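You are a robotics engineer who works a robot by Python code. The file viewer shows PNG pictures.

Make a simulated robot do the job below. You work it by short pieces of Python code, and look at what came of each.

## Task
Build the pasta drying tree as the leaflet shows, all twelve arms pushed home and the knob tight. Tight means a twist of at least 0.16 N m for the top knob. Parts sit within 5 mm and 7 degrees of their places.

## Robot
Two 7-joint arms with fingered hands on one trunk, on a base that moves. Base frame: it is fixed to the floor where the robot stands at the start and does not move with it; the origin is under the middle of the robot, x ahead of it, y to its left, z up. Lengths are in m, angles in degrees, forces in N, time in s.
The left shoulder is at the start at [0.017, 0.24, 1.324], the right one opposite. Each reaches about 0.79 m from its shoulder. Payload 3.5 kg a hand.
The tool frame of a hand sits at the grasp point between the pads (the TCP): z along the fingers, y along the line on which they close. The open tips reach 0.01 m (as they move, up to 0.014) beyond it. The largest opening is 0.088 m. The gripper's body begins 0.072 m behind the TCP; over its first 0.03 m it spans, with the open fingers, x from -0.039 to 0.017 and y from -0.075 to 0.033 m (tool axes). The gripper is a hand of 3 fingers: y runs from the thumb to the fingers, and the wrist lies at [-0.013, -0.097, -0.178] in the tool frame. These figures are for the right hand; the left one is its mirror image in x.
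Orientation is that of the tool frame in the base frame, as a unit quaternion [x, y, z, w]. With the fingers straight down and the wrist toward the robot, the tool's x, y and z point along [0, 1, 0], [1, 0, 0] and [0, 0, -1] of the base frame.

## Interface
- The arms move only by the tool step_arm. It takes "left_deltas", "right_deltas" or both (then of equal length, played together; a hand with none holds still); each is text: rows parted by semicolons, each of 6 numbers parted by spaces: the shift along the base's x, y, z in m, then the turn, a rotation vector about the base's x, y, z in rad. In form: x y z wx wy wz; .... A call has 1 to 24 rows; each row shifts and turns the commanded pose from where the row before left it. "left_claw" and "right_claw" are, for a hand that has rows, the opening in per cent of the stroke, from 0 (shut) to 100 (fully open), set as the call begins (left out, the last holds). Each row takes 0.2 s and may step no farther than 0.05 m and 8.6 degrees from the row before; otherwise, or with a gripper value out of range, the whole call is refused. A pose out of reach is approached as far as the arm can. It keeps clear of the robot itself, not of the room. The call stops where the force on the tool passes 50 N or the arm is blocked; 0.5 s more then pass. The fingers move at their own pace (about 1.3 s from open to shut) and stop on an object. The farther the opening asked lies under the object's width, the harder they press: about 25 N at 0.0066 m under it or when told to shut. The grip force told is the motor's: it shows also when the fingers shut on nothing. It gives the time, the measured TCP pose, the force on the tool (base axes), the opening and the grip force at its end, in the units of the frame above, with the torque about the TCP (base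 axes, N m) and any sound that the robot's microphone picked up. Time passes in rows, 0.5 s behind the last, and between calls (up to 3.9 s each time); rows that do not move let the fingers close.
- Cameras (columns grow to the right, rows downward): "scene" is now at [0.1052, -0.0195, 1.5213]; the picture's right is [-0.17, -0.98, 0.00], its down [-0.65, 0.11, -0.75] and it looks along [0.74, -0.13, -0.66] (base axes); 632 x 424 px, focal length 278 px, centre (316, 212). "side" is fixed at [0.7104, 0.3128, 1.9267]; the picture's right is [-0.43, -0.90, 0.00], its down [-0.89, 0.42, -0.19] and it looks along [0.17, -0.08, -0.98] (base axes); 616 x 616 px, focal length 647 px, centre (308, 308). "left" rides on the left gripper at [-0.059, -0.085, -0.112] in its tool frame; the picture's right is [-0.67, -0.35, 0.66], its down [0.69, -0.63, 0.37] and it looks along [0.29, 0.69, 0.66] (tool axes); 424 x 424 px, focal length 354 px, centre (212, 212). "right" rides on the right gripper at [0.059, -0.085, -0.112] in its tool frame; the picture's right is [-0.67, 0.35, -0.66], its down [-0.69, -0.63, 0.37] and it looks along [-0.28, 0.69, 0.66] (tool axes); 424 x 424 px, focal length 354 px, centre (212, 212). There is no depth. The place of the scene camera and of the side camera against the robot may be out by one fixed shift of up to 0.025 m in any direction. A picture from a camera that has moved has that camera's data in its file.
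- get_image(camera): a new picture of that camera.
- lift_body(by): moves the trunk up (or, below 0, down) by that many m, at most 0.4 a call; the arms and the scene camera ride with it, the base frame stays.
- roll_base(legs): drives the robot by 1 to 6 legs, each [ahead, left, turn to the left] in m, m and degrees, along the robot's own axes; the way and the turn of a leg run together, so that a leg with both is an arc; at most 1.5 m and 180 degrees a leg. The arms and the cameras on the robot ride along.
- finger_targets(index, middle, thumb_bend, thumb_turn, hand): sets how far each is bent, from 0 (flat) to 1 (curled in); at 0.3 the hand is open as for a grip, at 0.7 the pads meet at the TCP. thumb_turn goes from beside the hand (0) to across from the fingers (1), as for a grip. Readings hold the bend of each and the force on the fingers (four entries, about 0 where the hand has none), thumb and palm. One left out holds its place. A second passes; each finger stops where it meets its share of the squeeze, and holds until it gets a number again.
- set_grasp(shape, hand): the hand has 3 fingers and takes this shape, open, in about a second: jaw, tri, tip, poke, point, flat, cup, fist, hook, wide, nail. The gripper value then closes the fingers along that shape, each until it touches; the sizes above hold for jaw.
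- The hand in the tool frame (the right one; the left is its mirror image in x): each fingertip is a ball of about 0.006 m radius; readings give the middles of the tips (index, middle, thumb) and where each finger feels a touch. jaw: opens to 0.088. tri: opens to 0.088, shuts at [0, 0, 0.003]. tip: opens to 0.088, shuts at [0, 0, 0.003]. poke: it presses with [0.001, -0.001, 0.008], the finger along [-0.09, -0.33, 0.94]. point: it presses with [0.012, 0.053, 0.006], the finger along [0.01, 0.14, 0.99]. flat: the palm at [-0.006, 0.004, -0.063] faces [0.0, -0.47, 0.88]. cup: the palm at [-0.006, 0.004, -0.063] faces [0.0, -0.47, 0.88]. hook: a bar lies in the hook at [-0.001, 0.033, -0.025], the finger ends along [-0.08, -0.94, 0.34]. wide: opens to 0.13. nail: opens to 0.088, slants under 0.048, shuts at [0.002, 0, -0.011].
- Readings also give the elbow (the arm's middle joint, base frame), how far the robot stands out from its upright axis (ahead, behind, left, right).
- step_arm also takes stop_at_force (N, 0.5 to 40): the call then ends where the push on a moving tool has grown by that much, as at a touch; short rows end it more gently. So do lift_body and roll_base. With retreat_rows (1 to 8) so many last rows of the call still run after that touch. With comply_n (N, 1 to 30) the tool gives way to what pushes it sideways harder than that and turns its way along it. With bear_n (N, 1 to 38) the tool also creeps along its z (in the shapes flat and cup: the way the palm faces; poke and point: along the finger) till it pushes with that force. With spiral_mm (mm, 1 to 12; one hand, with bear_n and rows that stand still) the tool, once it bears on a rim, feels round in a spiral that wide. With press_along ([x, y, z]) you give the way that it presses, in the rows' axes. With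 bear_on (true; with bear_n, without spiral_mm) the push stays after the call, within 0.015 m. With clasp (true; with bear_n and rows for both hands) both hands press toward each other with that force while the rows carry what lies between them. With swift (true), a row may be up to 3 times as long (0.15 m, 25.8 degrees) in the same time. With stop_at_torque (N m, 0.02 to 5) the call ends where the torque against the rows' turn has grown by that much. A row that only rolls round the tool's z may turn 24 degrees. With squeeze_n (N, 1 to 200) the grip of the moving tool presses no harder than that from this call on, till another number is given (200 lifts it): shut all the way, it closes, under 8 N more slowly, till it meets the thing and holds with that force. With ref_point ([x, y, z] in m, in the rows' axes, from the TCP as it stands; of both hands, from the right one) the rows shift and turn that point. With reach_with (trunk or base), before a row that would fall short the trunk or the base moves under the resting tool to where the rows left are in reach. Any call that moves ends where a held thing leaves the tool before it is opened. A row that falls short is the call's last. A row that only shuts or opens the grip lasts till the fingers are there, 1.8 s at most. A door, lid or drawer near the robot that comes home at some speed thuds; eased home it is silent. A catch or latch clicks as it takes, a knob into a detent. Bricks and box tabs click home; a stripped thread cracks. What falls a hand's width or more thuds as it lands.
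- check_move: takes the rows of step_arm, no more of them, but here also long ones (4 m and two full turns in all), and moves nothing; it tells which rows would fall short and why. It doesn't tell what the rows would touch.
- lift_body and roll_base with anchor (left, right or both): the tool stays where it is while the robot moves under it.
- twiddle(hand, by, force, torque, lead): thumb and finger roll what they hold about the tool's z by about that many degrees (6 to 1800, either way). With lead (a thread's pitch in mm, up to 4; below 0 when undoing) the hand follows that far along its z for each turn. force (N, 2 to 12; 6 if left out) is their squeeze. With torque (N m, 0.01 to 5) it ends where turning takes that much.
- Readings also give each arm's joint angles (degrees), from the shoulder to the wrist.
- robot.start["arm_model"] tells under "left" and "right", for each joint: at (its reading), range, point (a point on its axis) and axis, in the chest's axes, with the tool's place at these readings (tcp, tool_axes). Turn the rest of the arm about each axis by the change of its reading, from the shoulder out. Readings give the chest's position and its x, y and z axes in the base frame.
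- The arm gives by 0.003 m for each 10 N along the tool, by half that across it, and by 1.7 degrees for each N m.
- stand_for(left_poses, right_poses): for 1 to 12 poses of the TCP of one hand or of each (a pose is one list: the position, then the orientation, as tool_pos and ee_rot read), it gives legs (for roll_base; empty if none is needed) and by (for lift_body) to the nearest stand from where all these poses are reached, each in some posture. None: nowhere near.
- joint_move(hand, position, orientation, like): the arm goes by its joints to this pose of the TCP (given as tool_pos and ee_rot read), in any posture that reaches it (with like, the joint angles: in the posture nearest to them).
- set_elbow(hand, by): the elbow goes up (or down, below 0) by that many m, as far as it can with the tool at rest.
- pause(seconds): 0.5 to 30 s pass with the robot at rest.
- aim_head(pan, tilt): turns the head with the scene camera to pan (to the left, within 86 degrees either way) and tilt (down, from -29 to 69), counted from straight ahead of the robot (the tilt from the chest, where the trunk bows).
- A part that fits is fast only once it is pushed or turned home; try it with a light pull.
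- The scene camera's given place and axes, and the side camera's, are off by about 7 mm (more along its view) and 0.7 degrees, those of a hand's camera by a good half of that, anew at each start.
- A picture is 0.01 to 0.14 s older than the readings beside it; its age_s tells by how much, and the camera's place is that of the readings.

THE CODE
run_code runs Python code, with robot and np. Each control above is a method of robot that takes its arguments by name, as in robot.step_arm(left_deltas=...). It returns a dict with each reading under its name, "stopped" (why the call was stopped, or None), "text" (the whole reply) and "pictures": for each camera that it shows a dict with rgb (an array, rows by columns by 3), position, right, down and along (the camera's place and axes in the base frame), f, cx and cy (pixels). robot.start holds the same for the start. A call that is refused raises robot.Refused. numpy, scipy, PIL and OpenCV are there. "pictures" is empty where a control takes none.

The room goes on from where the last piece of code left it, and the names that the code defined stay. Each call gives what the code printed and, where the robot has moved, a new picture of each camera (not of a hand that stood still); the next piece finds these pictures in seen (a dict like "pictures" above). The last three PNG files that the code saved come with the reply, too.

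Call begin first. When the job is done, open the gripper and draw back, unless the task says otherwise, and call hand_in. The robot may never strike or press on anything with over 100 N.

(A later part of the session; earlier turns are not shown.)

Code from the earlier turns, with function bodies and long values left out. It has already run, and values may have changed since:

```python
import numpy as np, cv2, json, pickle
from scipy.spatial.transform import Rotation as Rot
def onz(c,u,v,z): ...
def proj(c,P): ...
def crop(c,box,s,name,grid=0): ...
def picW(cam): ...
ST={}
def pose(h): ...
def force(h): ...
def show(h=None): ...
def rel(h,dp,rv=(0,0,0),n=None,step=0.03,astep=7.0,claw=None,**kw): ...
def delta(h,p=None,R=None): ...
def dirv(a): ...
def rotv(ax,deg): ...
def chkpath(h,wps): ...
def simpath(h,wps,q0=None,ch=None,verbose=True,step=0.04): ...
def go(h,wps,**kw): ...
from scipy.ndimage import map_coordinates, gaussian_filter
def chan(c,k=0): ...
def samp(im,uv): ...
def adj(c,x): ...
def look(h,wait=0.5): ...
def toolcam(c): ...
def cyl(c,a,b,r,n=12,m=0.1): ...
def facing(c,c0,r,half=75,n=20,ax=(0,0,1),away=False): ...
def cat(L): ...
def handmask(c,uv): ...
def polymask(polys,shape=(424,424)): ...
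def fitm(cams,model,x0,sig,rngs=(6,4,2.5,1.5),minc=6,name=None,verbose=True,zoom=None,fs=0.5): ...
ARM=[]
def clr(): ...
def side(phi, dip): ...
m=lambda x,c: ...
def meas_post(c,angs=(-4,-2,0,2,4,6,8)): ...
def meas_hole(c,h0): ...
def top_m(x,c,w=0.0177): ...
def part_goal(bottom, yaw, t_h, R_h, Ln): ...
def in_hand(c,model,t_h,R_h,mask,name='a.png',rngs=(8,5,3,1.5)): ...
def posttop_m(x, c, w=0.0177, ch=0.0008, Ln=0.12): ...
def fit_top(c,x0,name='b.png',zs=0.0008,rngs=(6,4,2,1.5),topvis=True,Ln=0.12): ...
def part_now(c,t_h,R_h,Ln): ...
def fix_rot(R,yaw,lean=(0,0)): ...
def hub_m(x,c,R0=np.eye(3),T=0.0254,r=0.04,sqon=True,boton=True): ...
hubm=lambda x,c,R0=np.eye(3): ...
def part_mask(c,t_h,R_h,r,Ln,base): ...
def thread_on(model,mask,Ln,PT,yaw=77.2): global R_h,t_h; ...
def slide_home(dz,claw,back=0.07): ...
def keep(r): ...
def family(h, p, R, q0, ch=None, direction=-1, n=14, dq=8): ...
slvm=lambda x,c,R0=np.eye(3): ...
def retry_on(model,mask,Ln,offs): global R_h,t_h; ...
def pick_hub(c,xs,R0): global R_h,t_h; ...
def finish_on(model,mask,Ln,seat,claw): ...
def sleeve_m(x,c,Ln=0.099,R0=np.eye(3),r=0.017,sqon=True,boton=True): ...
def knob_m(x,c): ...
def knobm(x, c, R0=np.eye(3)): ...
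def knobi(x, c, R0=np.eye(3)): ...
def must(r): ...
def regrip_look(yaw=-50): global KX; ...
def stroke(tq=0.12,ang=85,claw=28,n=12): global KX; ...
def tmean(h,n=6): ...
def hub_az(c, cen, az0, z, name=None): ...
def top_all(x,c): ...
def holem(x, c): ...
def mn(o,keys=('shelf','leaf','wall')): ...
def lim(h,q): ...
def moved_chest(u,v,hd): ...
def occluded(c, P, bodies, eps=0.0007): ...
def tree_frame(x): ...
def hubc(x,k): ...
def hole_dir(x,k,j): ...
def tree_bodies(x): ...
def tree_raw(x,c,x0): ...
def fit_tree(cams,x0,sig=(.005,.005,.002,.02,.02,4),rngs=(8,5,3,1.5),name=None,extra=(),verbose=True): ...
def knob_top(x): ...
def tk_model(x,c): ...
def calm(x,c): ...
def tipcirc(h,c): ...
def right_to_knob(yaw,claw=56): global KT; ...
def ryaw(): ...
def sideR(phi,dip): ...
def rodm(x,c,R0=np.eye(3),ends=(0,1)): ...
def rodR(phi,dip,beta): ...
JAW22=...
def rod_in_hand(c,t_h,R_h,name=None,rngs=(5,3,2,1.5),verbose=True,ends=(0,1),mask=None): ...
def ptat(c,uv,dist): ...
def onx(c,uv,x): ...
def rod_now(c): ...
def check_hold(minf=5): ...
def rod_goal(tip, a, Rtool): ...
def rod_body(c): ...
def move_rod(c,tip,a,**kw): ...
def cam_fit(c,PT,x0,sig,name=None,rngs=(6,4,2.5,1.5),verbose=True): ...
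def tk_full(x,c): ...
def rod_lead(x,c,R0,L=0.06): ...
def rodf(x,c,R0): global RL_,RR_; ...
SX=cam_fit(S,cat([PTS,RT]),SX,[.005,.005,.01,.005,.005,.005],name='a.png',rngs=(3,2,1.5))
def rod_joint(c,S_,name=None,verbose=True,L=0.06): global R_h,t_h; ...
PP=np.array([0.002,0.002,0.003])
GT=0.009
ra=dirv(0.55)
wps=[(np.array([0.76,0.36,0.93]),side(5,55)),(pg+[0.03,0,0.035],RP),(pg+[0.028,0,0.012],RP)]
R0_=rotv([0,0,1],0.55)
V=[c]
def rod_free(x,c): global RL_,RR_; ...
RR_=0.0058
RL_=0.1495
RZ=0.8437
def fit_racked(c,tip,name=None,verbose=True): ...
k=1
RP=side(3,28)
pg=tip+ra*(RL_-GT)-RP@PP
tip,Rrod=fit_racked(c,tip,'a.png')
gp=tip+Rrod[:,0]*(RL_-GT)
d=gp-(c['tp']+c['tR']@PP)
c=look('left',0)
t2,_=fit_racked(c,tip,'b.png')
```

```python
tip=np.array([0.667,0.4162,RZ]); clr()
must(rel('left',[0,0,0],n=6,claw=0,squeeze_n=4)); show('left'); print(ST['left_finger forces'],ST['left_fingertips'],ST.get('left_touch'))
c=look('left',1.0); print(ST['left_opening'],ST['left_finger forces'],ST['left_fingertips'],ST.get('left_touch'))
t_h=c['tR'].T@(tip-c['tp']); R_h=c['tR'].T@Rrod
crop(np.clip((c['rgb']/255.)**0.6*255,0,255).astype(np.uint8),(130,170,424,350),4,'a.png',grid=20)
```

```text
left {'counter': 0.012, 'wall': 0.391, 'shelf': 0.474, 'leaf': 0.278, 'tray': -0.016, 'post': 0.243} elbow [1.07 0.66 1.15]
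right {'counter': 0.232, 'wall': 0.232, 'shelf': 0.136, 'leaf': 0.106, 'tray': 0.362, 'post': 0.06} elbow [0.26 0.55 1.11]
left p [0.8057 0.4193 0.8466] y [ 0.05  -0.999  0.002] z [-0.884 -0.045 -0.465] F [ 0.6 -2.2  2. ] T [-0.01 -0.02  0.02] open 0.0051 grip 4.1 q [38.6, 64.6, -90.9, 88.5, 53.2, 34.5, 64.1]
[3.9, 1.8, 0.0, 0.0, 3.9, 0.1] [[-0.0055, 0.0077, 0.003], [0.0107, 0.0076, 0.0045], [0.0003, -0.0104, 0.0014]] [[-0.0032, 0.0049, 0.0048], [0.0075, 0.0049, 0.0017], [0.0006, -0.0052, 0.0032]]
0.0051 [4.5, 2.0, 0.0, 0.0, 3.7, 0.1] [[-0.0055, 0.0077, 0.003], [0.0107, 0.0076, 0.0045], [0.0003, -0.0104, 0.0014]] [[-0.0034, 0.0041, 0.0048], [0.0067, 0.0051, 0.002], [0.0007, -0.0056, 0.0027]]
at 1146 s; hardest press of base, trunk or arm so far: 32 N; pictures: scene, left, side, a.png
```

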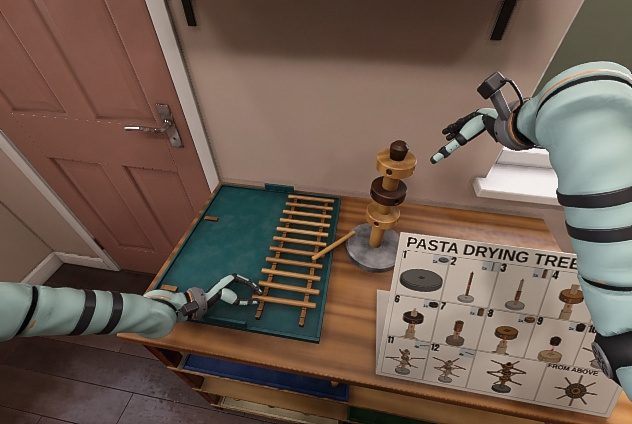

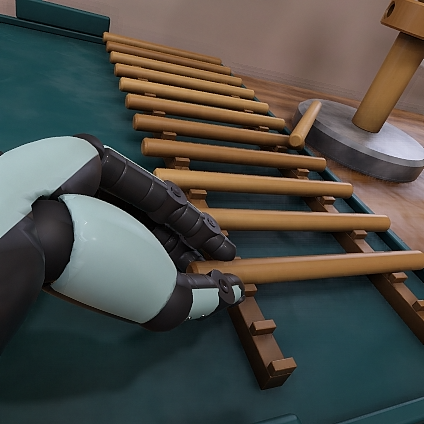

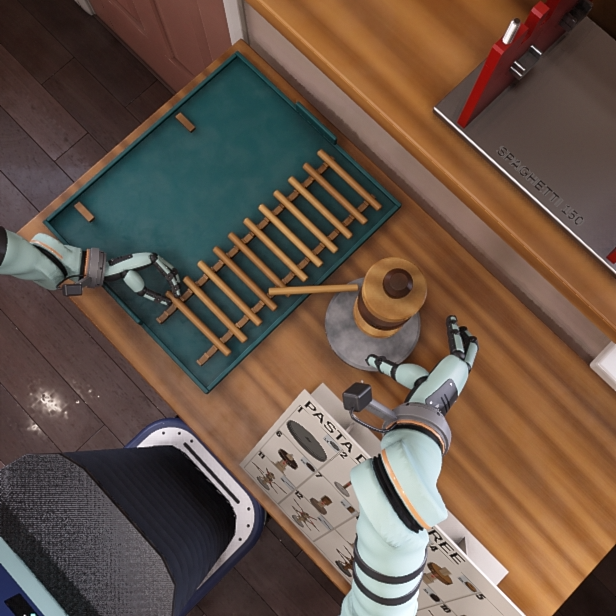

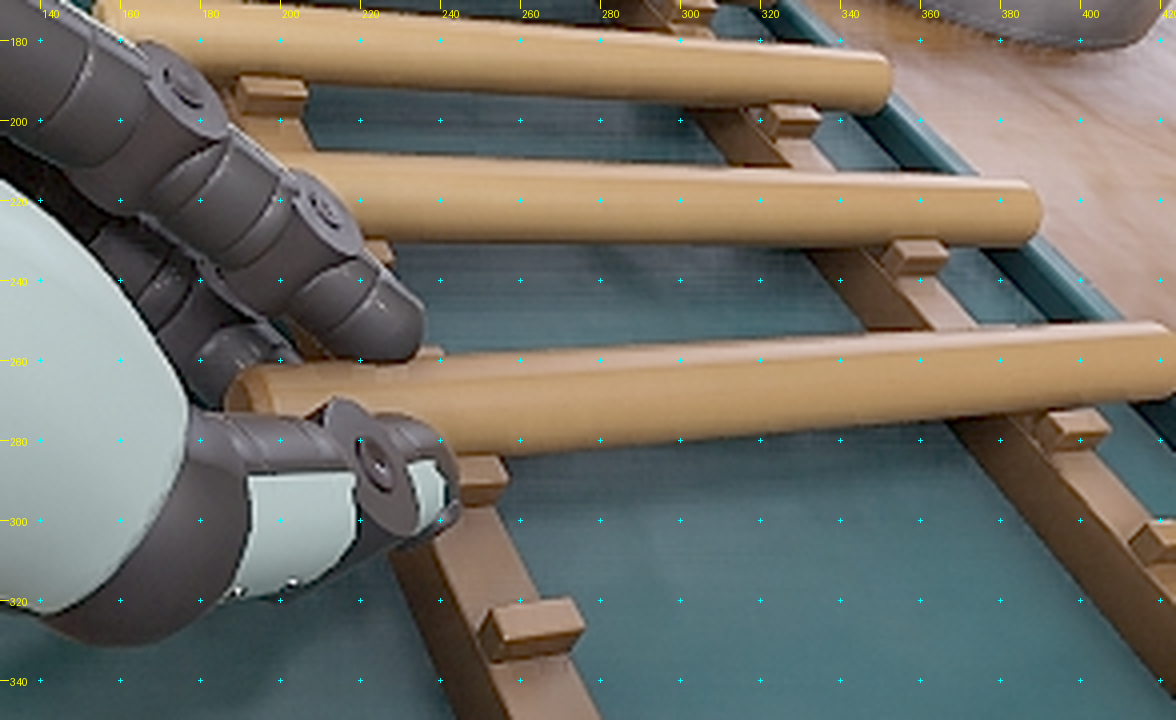

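```python
PENM=polymask([[(0,145),(85,128),(175,175),(222,215),(240,250),(236,264),(248,290),(246,305),(205,318),(165,335),(130,328),(45,296),(0,365)]])
def pen_m(x,c,G,over):
    # rod through G+x[0:2] (tool x,y), direction: slopes x[2],x[3] from tool z, x[4]= overhang change
    d=np.array([np.sin(x[2]),np.sin(x[3])*np.cos(x[2]),np.cos(x[3])*np.cos(x[2])]); g=G+[x[0],x[1],0]; t=g+d*(over+x[4])
    return cat([cyl(c,g+d*0.012,t-d*0.002,RR_,30,0.02),facing(c,t-d*0.0007,RR_-0.0004,60,8,d)])
def pen_axis(x): return np.array([np.sin(x[2]),np.sin(x[3])*np.cos(x[2]),np.cos(x[3])*np.cos(x[2])])
G0=np.array([0.002,0.0,0.003])
def pen_fit(c,x0,over,name=None,rngs=(10,6,3,1.5),sig=(.001,.001,.08,.03,.0007),verbose=True):
    tc=toolcam(c); tc['mask']=PENM
    x=fitm([tc],lambda x,c: pen_m(x,c,G0,over),x0,sig,rngs=rngs,name=name,verbose=False)
    if verbose: print('pen: g',x[:2],'ang',np.degrees(x[2:4]).round(2),'dover %.4f'%x[4],'open',ST['left_opening'],ST['left_finger forces'])
    return x
d0=-R_h[:,0]; OV=float((t_h-G0)@d0); xp=np.array([0,0,np.arcsin(d0[0]),np.arcsin(d0[1]),0]); print(OV,np.degrees(xp[2:4]))
xp=pen_fit(c,xp,OV)
must(rel('left',[0,0,0.012],n=4))
for i in range(3):
    c=look('left',1.0); xp=pen_fit(c,xp,OV,'a.png',rngs=(20,10,5,3,1.5)); print('slope',np.degrees(np.arcsin((c['tR']@pen_axis(xp))[2])),force('left').round(1))
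```

```text
0.13740184542227418 [-27.7066  -2.322 ]
pen: g [0.0031 0.0039] ang [-28.77  -2.83] dover 0.0002 open 0.0051 [4.5, 2.0, 0.0, 0.0, 3.7, 0.1]
pen: g [0.0031 0.0039] ang [-28.77  -2.83] dover 0.0002 open 0.0035 [2.4, 1.8, 0.1, 0.0, 3.7, 0.1]
slope 0.9799852115584596 [ 0.2 -1.  -0.2]
pen: g [0.0031 0.0039] ang [-28.77  -2.83] dover 0.0002 open 0.0035 [2.5, 1.8, 0.0, 0.0, 3.6, 0.1]
slope 0.9809526112099861 [0.1 0.9 0. ]
pen: g [0.0031 0.0039] ang [-28.77  -2.83] dover 0.0002 open 0.0035 [2.4, 1.7, 0.1, 0.0, 3.7, 0.1]
slope 0.9812138633281932 [ 0.6 -0.1 -0.4]
at 1150 s; hardest press of base, trunk or arm so far: 32 N; pictures: scene, left, side, a.png
```

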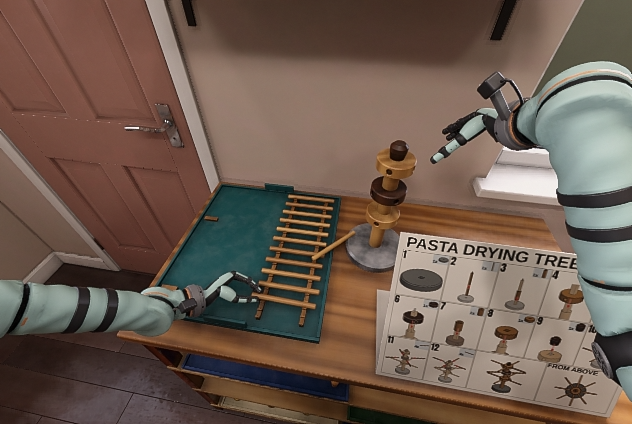

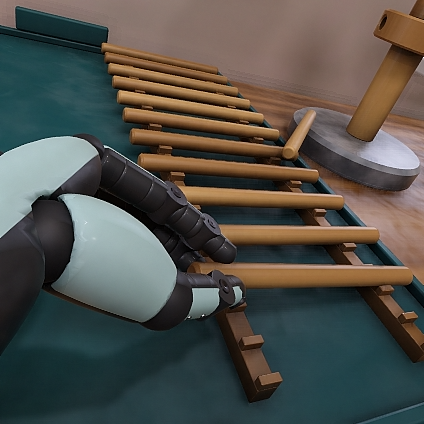

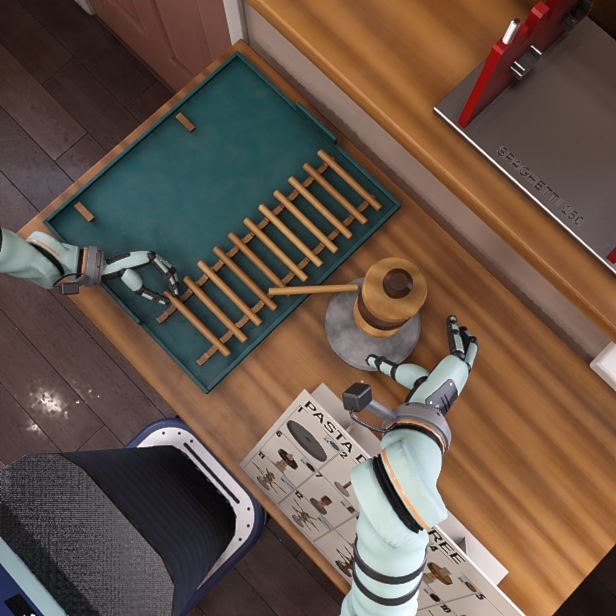

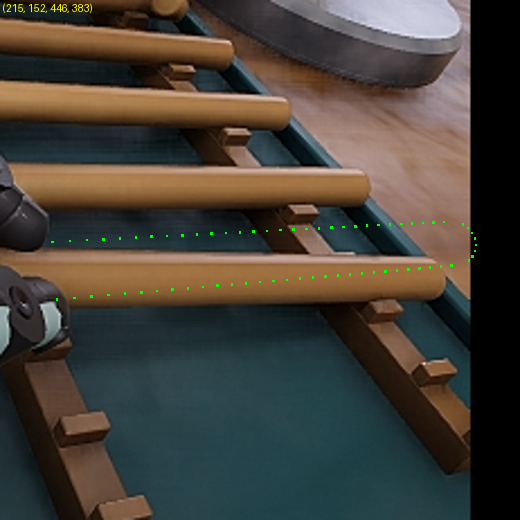

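```python
def pen_score(tc,x,over):
    P,T=pen_m(x,tc,G0,over); uv=proj(tc,P); t=proj(tc,P+T*1e-4)-uv; t/=np.linalg.norm(t,axis=1)[:,None]; n=np.stack([-t[:,1],t[:,0]],1)
    ok=(uv[:,0]>3)&(uv[:,0]<420)&(uv[:,1]>3)&(uv[:,1]<420)&~handmask(tc,uv)
    if ok.sum()<10: return 0
    g=0
    for im in tc['sm']: g=g+(samp(im,uv+n*1.5)-samp(im,uv-n*1.5))**2
    return np.minimum(np.sqrt(g),40)[ok].sum()
def pen_find(c,x0,over,name=None,span=(12,6),verbose=True):
    tc=toolcam(c); tc['mask']=PENM; tc['sm']=[gaussian_filter(chan(tc,k),0.8) for k in range(3)]
    best=(-1,None)
    for ax in np.radians(np.arange(-span[0],span[0]+.01,0.6)):
        for ay in np.radians(np.arange(-span[1],span[1]+.01,1.5)):
            for gx in (-0.001,0,0.001):
                x=np.array([x0[0]+gx,x0[1],x0[2]+ax,x0[3]+ay,0]); s=pen_score(tc,x,over)
                if s>best[0]: best=(s,x)
    x=best[1].copy(); 
    return pen_fit(c,x,over,name,rngs=(3,2,1.5),sig=(.001,.0004,.03,.03,.0003),verbose=verbose)
xp=pen_find(c,np.array([0,0,np.radians(-22),np.radians(-2),0]),OV,'a.png'); print('slope',np.degrees(np.arcsin((c['tR']@pen_axis(xp))[2])),ST['left_fingertips'],ST.get('left_touch'))
```

```text
pen: g [-0.0003  0.0001] ang [-21.61  -0.95] dover 0.0000 open 0.0035 [2.4, 1.7, 0.1, 0.0, 3.7, 0.1]
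slope -6.209667416995797 [[-0.0044, 0.0075, 0.0039], [0.0107, 0.0076, 0.0045], [-0.0004, -0.0102, 0.0031]] [[-0.0022, 0.0039, 0.005], [0.0071, 0.0041, 0.0014], [0.0014, -0.0062, 0.0033]]
at 1150 s; hardest press of base, trunk or arm so far: 32 N; pictures: a.png
```

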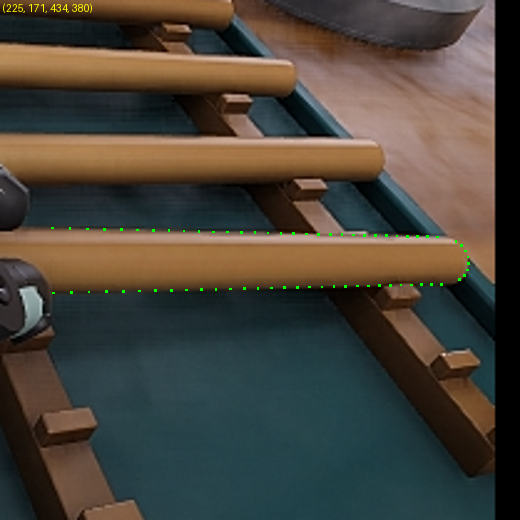

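```python
must(rel('left',[-0.004,0,0.019],delta('left',None,side(1.5,22))[1],n=6,ref_point=pose('left')[1]@G0))
c=look('left'); xp=pen_find(c,np.array([0,0,np.radians(-6),np.radians(-1),0]),OV,None)
for sq in (8,14):
    must(rel('left',[0,0,0],n=4,claw=0,squeeze_n=sq)); c=look('left',0); xp=pen_find(c,xp,OV,None,span=(4,4.5)); print(ST['left_fingertips'],force('left').round(1))
    check_hold(3)
must(rel('left',[0.003,0,0.016],n=4))
for i in range(4):
    c=look('left',1.5); xp=pen_find(c,xp,OV,'a.png',span=(4,3)); check_hold(3)
print('slope',np.degrees(np.arcsin((c['tR']@pen_axis(xp))[2])),ST['left_fingertips'],ST.get('left_touch'))
```

```text
pen: g [ 0.0004 -0.0001] ang [-7.69  1.26] dover -0.0000 open 0.0035 [2.0, 2.3, 0.0, 0.0, 3.3, 0.1]
pen: g [-0.0002 -0.0001] ang [-6.79 -0.33] dover -0.0000 open 0.0035 [4.9, 5.2, 0.0, 0.0, 7.0, 0.0]
[[-0.005, 0.0058, 0.0029], [0.0091, 0.0076, 0.0032], [-0.0016, -0.0088, 0.0022]] [-1.3  0.4 -0.2]
pen: g [0.0002 0.    ] ang [-7.33 -1.  ] dover -0.0000 open 0.0028 [5.2, 6.6, 0.0, 0.0, 8.2, 0.1]
[[-0.0058, 0.0054, 0.0037], [0.0091, 0.0076, 0.0032], [-0.0004, -0.0084, 0.0026]] [-0.8  1.2  0.3]
pen: g [0.001  0.0002] ang [-6.72 -3.35] dover 0.0000 open 0.0031 [7.2, 8.8, 0.0, 0.0, 10.5, 0.1]
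pen: g [0.001  0.0003] ang [-7.05 -3.81] dover 0.0000 open 0.0031 [7.5, 9.3, 0.0, 0.0, 11.0, 0.1]
pen: g [0.0011 0.0004] ang [-7.1  -3.86] dover 0.0000 open 0.0031 [7.5, 9.2, 0.1, 0.0, 11.0, 0.1]
pen: g [0.0008 0.0005] ang [-7.12 -3.68] dover 0.0000 open 0.0033 [5.0, 10.3, 0.1, 0.0, 11.5, 0.0]
slope -14.866237788527538 [[-0.0046, 0.004, 0.0026], [0.0102, 0.0083, 0.0038], [-0.0004, -0.0084, 0.0026]] [[-0.0027, 0.0028, 0.0031], [0.0081, 0.0068, 0.0027], [0.0018, -0.0034, 0.0024]]
at 1161 s; hardest press of base, trunk or arm so far: 32 N; pictures: scene, left, side, a.png
```

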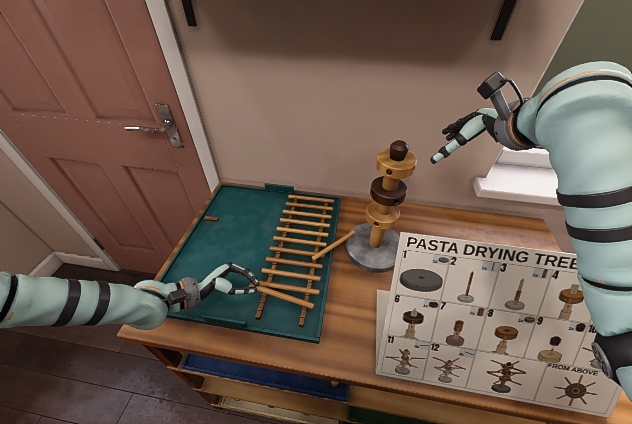

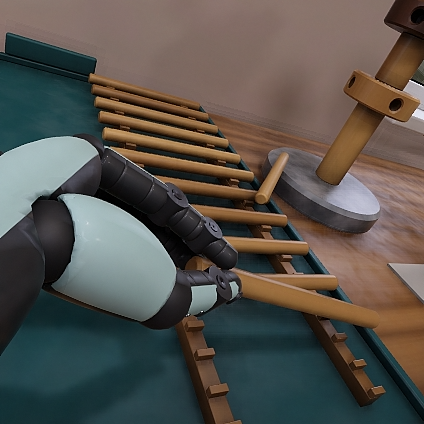

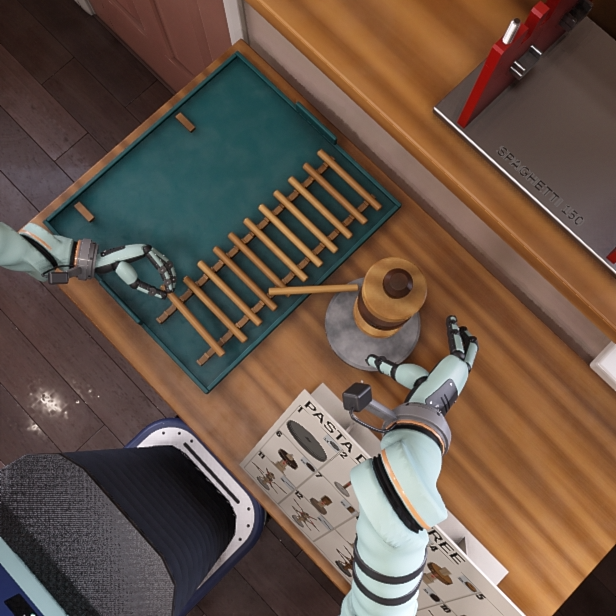

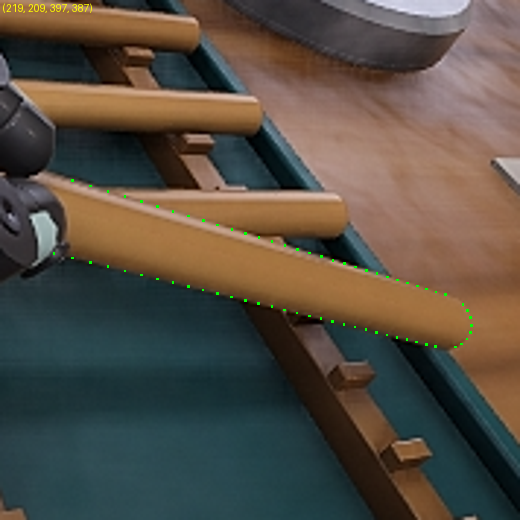

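```python
print(ST['left_bend'])
r=keep(robot.finger_targets(index=0.695,middle=0.695,thumb_bend=0.74,hand='left')); print(ST['left_bend'],ST['left_finger forces'],ST['left_fingertips'])
for i in range(5):
    c=look('left',2.0); xp=pen_find(c,xp,OV,'a.png',span=(4,3)); print('   ',ST['left_bend'],ST['left_fingertips'])
```

```text
[0.71, 0.68, 0.68, 1.0]
[0.7, 0.63, 0.7, 1.0] [4.0, 5.6, 0.0, 0.1, 5.6, 0.1] [[-0.0052, 0.0073, 0.0032], [0.0101, 0.0132, 0.0044], [0.0017, -0.0045, 0.0024]]
pen: g [0.0002 0.0042] ang [-4.53 -9.15] dover -0.0000 open 0.0 [0.0, 4.2, 0.0, 0.0, 5.3, 0.0]
    [0.71, 0.6, 0.7, 1.0] [[-0.0058, 0.0028, 0.0027], [0.0086, 0.0148, 0.0062], [0.0005, -0.004, 0.0029]]
pen: g [0.0003 0.0043] ang [-4.58 -9.19] dover -0.0000 open 0.0 [0.0, 4.2, 0.1, 0.0, 5.4, 0.0]
    [0.71, 0.6, 0.7, 1.0] [[-0.0058, 0.0028, 0.0027], [0.0086, 0.0148, 0.0062], [0.0005, -0.004, 0.0029]]
pen: g [0.0003 0.0044] ang [-4.59 -9.23] dover -0.0000 open 0.0 [0.0, 4.2, 0.0, 0.1, 5.2, 0.1]
    [0.71, 0.6, 0.7, 1.0] [[-0.0058, 0.0028, 0.0027], [0.0086, 0.0148, 0.0062], [0.0005, -0.004, 0.0029]]
pen: g [0.0003 0.0044] ang [-4.6  -9.27] dover -0.0000 open 0.0 [0.0, 4.2, 0.0, 0.0, 5.3, 0.0]
    [0.71, 0.6, 0.7, 1.0] [[-0.0058, 0.0028, 0.0027], [0.0086, 0.0148, 0.0062], [0.0005, -0.004, 0.0029]]
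pen: g [0.0004 0.0045] ang [-4.62 -9.31] dover -0.0000 open 0.0 [0.0, 4.2, 0.2, 0.0, 5.3, 0.0]
    [0.71, 0.6, 0.7, 1.0] [[-0.0058, 0.0028, 0.0027], [0.0086, 0.0148, 0.0062], [0.0005, -0.004, 0.0029]]
at 1172 s; hardest press of base, trunk or arm so far: 32 N; pictures: scene, left, side, a.png
```

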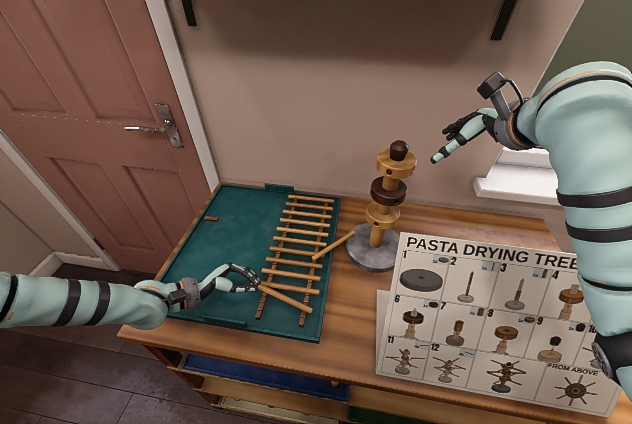

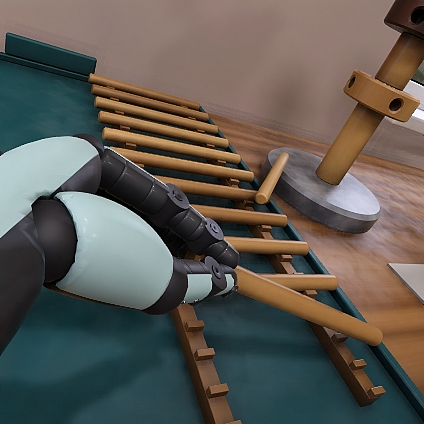

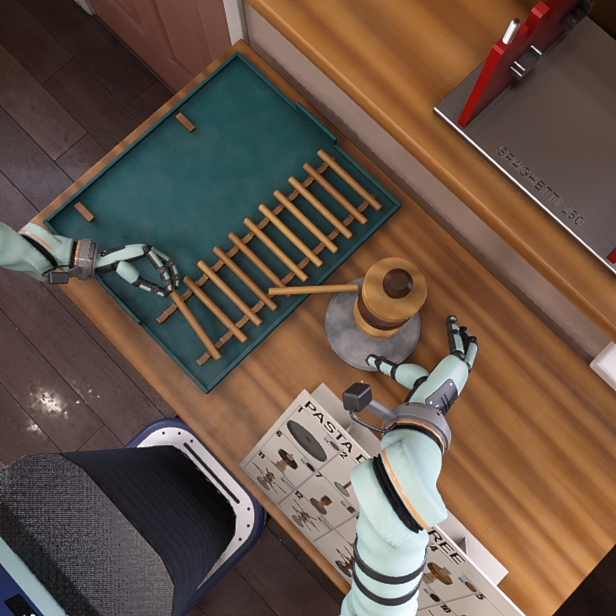

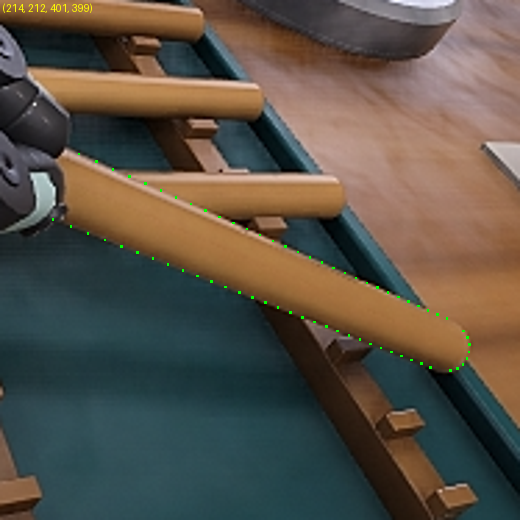

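```python
def pen_now(c,x=None,over=None):
    x=xp if x is None else x; over=OV if over is None else over
    d=pen_axis(x); g=G0+[x[0],x[1],0]
    return c['tp']+c['tR']@(g+d*(over+x[4])), -c['tR']@d, c['tp']+c['tR']@g
t,a_,g=pen_now(c); print(t,a_,g)
az=np.degrees(np.arctan2(a_[1],a_[0])); print(az)
must(rel('left',[0,0.4172-g[1],0],np.radians([0,0,0.55-az]),n=4,ref_point=g-c['tp']))
c=look('left'); xp=pen_find(c,xp,OV,None,span=(4,3)); t,a_,g=pen_now(c); print(t,a_,g)
r=rel('left',[0.8045-g[0],0,-0.018],n=5); 
r=rel('left',[0,0,RZ+0.0015-(g[2]-0.018)],Rot.from_matrix(rotv(pose('left')[1][:,1],0)).as_rotvec()+np.radians(-6)*np.array([0,1,0]),n=10,ref_point=g-c['tp'],stop_at_force=3); show('left')
c=look('left')
```

```text
[0.6724 0.4326 0.8502] [ 0.947  -0.1272  0.2949] [0.8025 0.4151 0.8908]
-7.6473549541634
pen: g [0.0006 0.0046] ang [-3.88 -9.87] dover 0.0000 open 0.0 [0.0, 4.1, 0.1, 0.0, 5.4, 0.0]
[0.6718 0.421  0.8476] [ 0.9514 -0.0133  0.3076] [0.8026 0.4192 0.8898]
STOPPED: stopped in row 6 (left hand): the held thing left the tool; the commanded pose is now the measured one
left p [0.8041 0.4209 0.8666] y [ 0.171 -0.985  0.015] z [-0.899 -0.162 -0.407] F [ 0.3 -0.3 -0.3] T [ 0.01 -0.03  0.02] open 0.0 grip 0.9 q [33.0, 67.0, -84.9, 95.2, 66.1, 35.3, 51.9]
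at 1177 s; hardest press of base, trunk or arm so far: 32 N; pictures: scene, left, side
```

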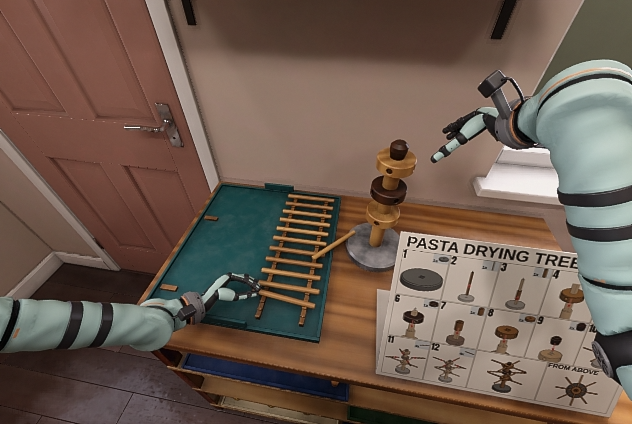

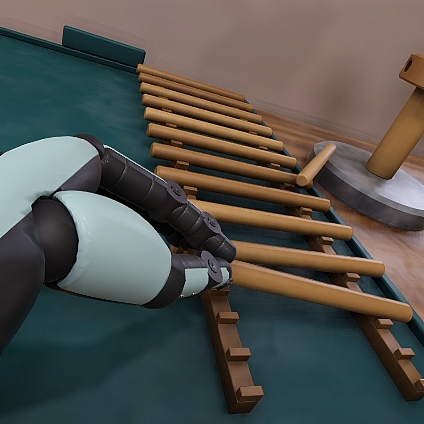

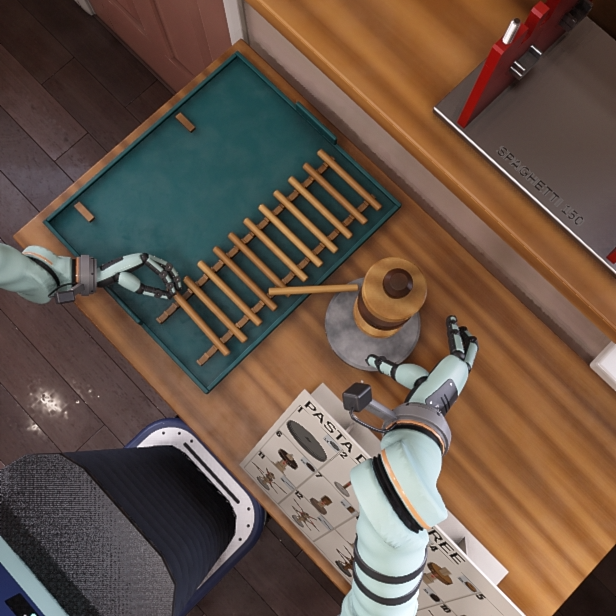

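```python
print(ST['left_finger forces'],ST['left_fingertips'],ST.get('left_touch'))
crop(np.clip((c['rgb']/255.)**0.6*255,0,255).astype(np.uint8),(130,190,424,370),4,'b.png',grid=20)
r=rel('left',[0.004,0.003,-0.008],n=4,stop_at_force=1.5); print(ST['left_finger forces'])
r=rel('left',[0,0,0],n=4,claw=20,squeeze_n=200)
r=rel('left',[0.03,0.003,0.004],n=6,stop_at_force=2); show('left')
c=look('left'); c['mask']=JAW22
x=fitm([c],lambda x,c: rodm(x,c,rotv([0,0,1],-3)),np.r_[0.669,0.417,RZ,0,0,0],[.006,.004,.001,.001,.02,.05],rngs=(10,7,4,2.5,1.5),name='a.png')
print(x[:3],x[:3]+(Rot.from_rotvec(x[3:]).as_matrix()@dirv(-3))*RL_)
```

```text
[0.0, 1.3, 0.1, 0.1, 0.0, 0.1] [[-0.0064, 0.0076, 0.0032], [0.006, 0.0201, 0.0068], [0.0015, 0.0003, 0.0004]] [None, [0.006, 0.0152, 0.0062], None]
[0.1, 0.0, 0.0, 0.0, 0.1, 0.1]
left p [0.8392 0.4288 0.8633] y [ 0.173 -0.985  0.014] z [-0.898 -0.163 -0.407] F [0.4 0.4 0.2] T [-0.    0.02 -0.01] open 0.0171 grip 0.0 q [33.4, 69.6, -87.8, 92.3, 58.2, 40.2, 58.7]
fit [ 0.6812  0.4205  0.8431 -0.     -0.2329  0.1648] sd [0.0024 0.0023 0.0015 0.001  0.0189 0.0265] n 51 med|r| 0.72 inl 0.51
[0.6812 0.4205 0.8431] [0.8257 0.4371 0.8775]
at 1182 s; hardest press of base, trunk or arm so far: 32 N; pictures: scene, left, side, b.png, a.png
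```

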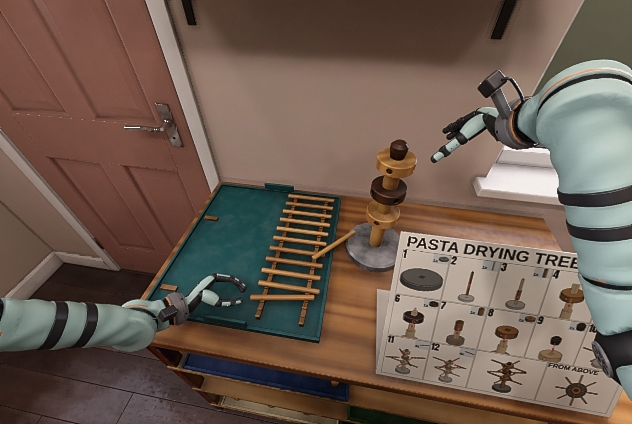

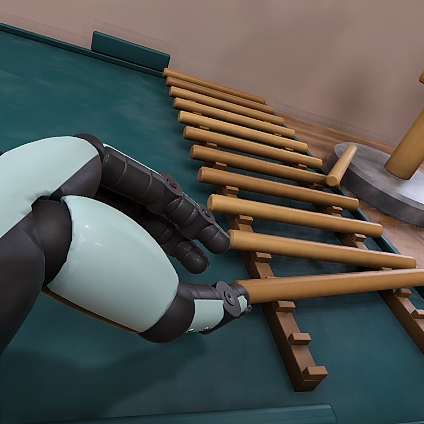

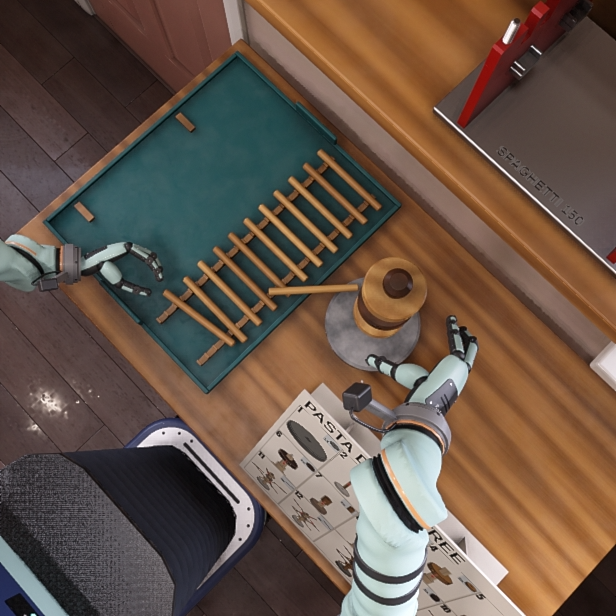

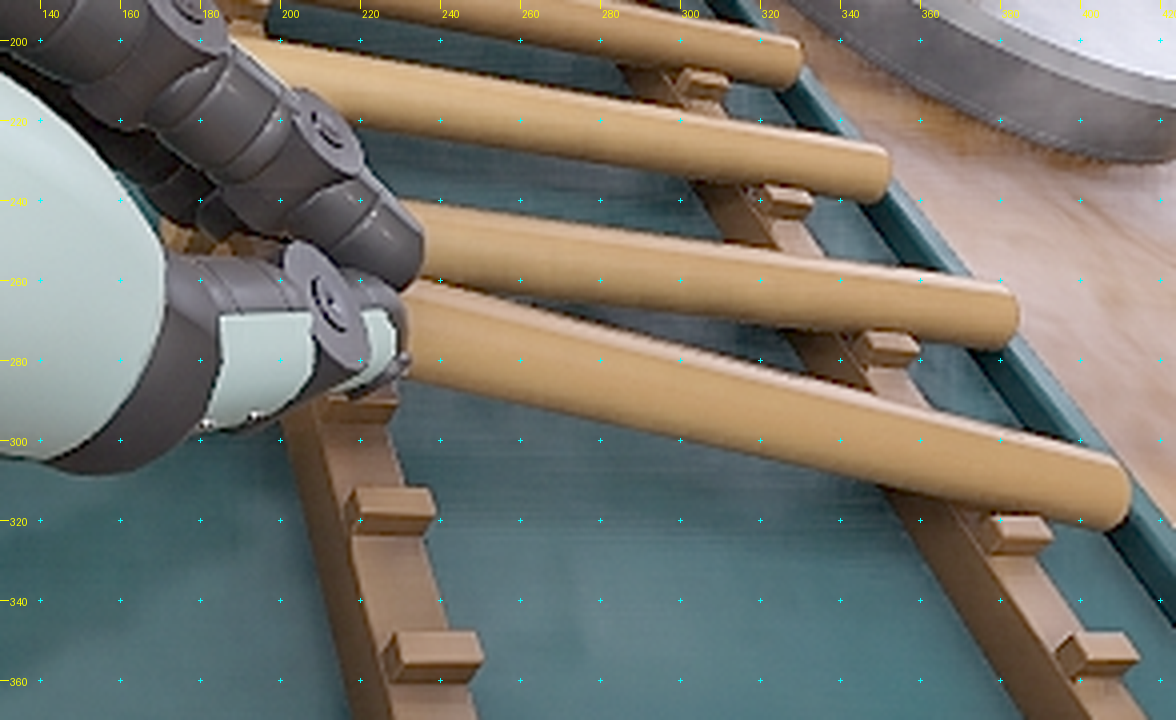

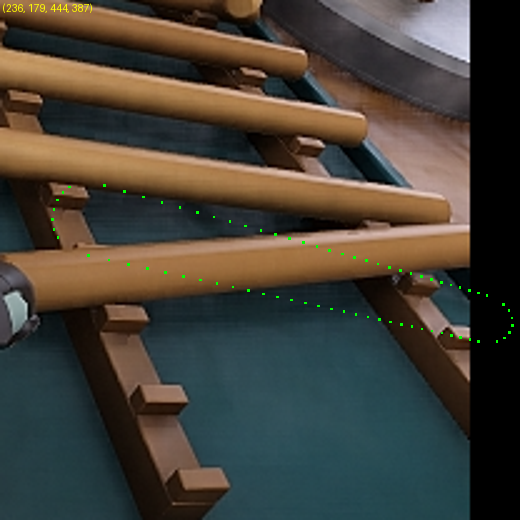

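```python
def rod_body_m(x,c,R0):
    R=Rot.from_rotvec(x[3:6]).as_matrix()@R0; t=np.asarray(x[:3]); a=R[:,0]
    return cyl(c,t+a*0.004,t+a*(RL_-0.004),RR_,30,0.02)
must(go('left',[(np.array([0.79,0.42,0.885]),side(8,50))]))
c=look('left'); c['mask']=JAW22; S=picW('side'); Sc=adj(S,SX)
e1=onz(Sc,232.5,344,RZ); e2=onz(Sc,164,292.5,RZ); print(e1,e2); az=np.degrees(np.arctan2(*(e2-e1)[[1,0]])); R0_=rotv([0,0,1],az)
x=fitm([c],lambda x,c: rodm(x,c,R0_),np.r_[e1,0,0,0],[.004,.004,.0001,.001,.001,.03],rngs=(8,5,3,1.5),name='a.png')
tip=x[:3]; Rrod=Rot.from_rotvec(x[3:]).as_matrix()@R0_; print(tip,tip+Rrod[:,0]*RL_); clr()
```

```text
[0.674  0.3989 0.8437] [0.8171 0.4222 0.8437]
fit [ 0.6701  0.3962  0.8437  0.     -0.0001  0.0136] sd [0.0002 0.0002 0.0001 0.001  0.001  0.0021] n 48 med|r| 0.22 inl 1.00
[0.6701 0.3962 0.8437] [0.8174 0.4223 0.8437]
left {'counter': 0.05, 'wall': 0.391, 'shelf': 0.423, 'leaf': 0.253, 'tray': 0.016, 'post': 0.23} elbow [1.07 0.63 1.22]
right {'counter': 0.229, 'wall': 0.231, 'shelf': 0.137, 'leaf': 0.104, 'tray': 0.361, 'post': 0.06} elbow [0.26 0.55 1.11]
at 1183 s; hardest press of base, trunk or arm so far: 32 N; pictures: scene, left, side, a.png
```

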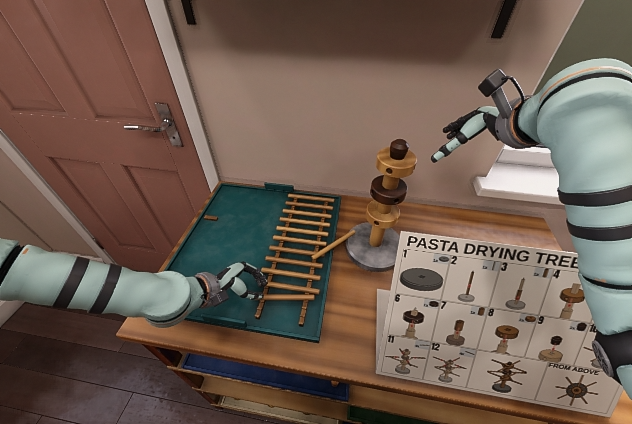

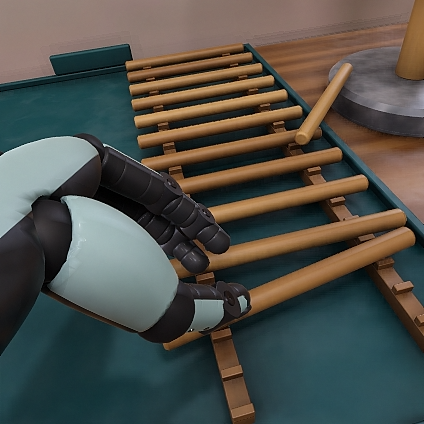

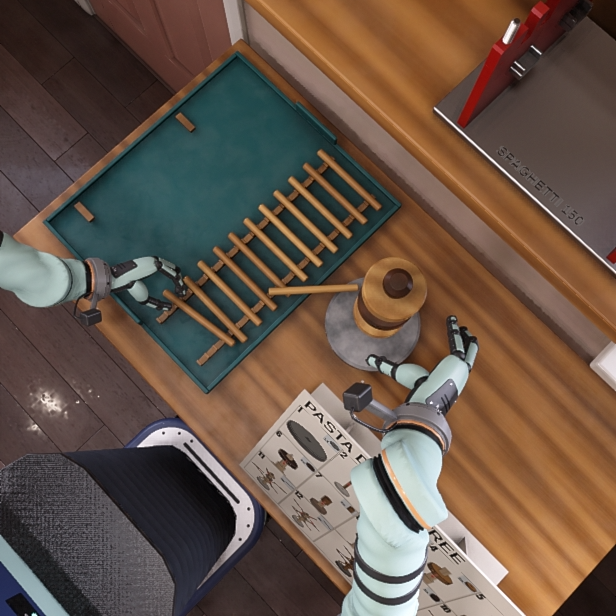

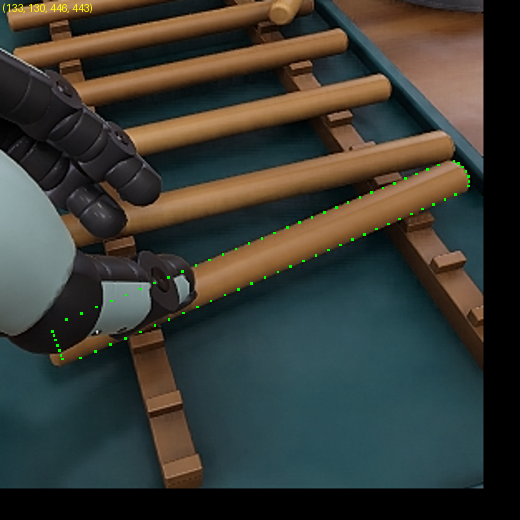

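```python
GT=0.011; PP=np.array([0.002,0.0012,0.003])
def pen_grip(tip,Rrod,haz,dip=28,sq=4):
    global xp,OV
    a=Rrod[:,0]; RP=side(haz,dip); gp=tip+a*(RL_-GT); pg=gp-RP@PP
    must(go('left',[(pg+a*0.026+[0,0,0.02],RP)],claw=21,squeeze_n=200,stop_at_force=3))
    c=look('left',0); d=gp-(c['tp']+c['tR']@PP)
    must(rel('left',d+a*0.021+[0,0,0.003],n=3,stop_at_force=2.5))
    c=look('left'); c['mask']=JAW22
    x=fitm([c],lambda x,c: rod_body_m(x,c,Rrod),np.r_[tip,0,0,0],[.00005,.003,.00005,.001,.0005,.004],rngs=(6,4,2.5,1.5),verbose=False)
    tip=x[:3]; Rrod=Rot.from_rotvec(x[3:]).as_matrix()@Rrod; a=Rrod[:,0]; gp=tip+a*(RL_-GT); d=gp-(c['tp']+c['tR']@PP); print('tip',tip,'d',d)
    r=rel('left',d,n=8,stop_at_force=1.8)
    if r['stopped']: print(ST['left_finger forces'],ST.get('left_touch')); must(r)
    must(rel('left',[0,0,0],n=6,claw=0,squeeze_n=sq)); print(ST['left_opening'],ST['left_finger forces'],ST.get('left_touch'),force('left').round(1))
    c=look('left',0); t_=c['tR'].T@(tip-c['tp']); d0=-c['tR'].T@a; OV=float((t_-G0)@d0); xp=np.array([0,0,np.arcsin(d0[0]),np.arcsin(d0[1]),0])
    f=ST['left_finger forces']; assert f[0]>0.8 and f[1]>0.8 and f[4]>2, f
    return tip,a
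def pen_pivot(a,haz,sq=7):
    global xp
    must(rel('left',-a*0.0045+[0,0,0.031],delta('left',None,side(haz,22))[1],n=9,ref_point=pose('left')[1]@G0))
    c=look('left',0); xp=pen_find(c,np.array([0,0,np.radians(-6.5),xp[3]*0.5,0]),OV,None,span=(6,6)); check_hold(2)
    must(rel('left',[0,0,0],n=4,claw=0,squeeze_n=sq)); check_hold(3)
    must(rel('left',a*0.003+[0,0,0.016],n=4)); check_hold(3)
tip,a_=pen_grip(tip,Rrod,4,29); pen_pivot(a_,8)
for i in range(7):
    c=look('left',3.0); xp=pen_find(c,xp,OV,'a.png',span=(4,3)); print('    ',ST['left_fingertips']); check_hold(3)
```

```text
tip [0.6701 0.3953 0.8437] d [-0.0205 -0.0046 -0.0044]
0.0029 [4.7, 1.2, 0.0, 0.0, 4.1, 0.0] [[-0.0038, 0.0043, 0.005], [0.0074, 0.0043, 0.0022], [0.001, -0.0057, 0.0031]] [-0.4 -0.8  1.1]
pen: g [0.001 0.   ] ang [-10.41   1.68] dover -0.0000 open 0.0027 [3.0, 2.9, 0.1, 0.0, 4.5, 0.1]
pen: g [0.0007 0.    ] ang [-8.15 -2.35] dover 0.0000 open 0.0022 [4.2, 4.2, 0.1, 0.0, 6.7, 0.0]
     [[-0.0047, 0.0054, 0.004], [0.0085, 0.008, 0.003], [-0.0007, -0.0099, 0.0031]]
pen: g [0.0012 0.0001] ang [-6.96 -1.95] dover 0.0000 open 0.0012 [4.4, 6.1, 0.0, 0.0, 4.8, 0.0]
     [[-0.0053, 0.0037, 0.0028], [0.0102, 0.0077, 0.0043], [0.0012, -0.0089, 0.0028]]
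pen: g [0.0013 0.0002] ang [-7.09 -1.93] dover 0.0000 open 0.0012 [4.4, 6.1, 0.1, 0.0, 4.9, 0.1]
     [[-0.0044, 0.005, 0.0028], [0.0102, 0.0077, 0.0043], [0.0, -0.0092, 0.0034]]
pen: g [0.0014 0.0003] ang [-7.16 -2.  ] dover 0.0000 open 0.0012 [4.5, 6.1, 0.0, 0.1, 4.7, 0.1]
     [[-0.0044, 0.005, 0.0028], [0.0102, 0.0077, 0.0043], [0.0, -0.0092, 0.0034]]
pen: g [0.0014 0.0004] ang [-7.17 -2.03] dover 0.0000 open 0.0012 [4.4, 6.0, 0.1, 0.0, 4.8, 0.0]
     [[-0.0044, 0.005, 0.0028], [0.0102, 0.0077, 0.0043], [0.0, -0.0092, 0.0034]]
pen: g [0.0015 0.0004] ang [-7.19 -2.05] dover 0.0000 open 0.0012 [4.4, 6.1, 0.0, 0.0, 4.9, 0.0]
     [[-0.0044, 0.005, 0.0028], [0.0102, 0.0077, 0.0043], [0.0, -0.0092, 0.0034]]
pen: g [0.0013 0.0003] ang [-6.2  -1.96] dover -0.0000 open 0.0022 [4.5, 6.4, 0.0, 0.1, 5.2, 0.0]
     [[-0.0044, 0.005, 0.0028], [0.0102, 0.0077, 0.0043], [0.0005, -0.0087, 0.0019]]
at 1216 s; hardest press of base, trunk or arm so far: 32 N; pictures: scene, left, side, a.png
```

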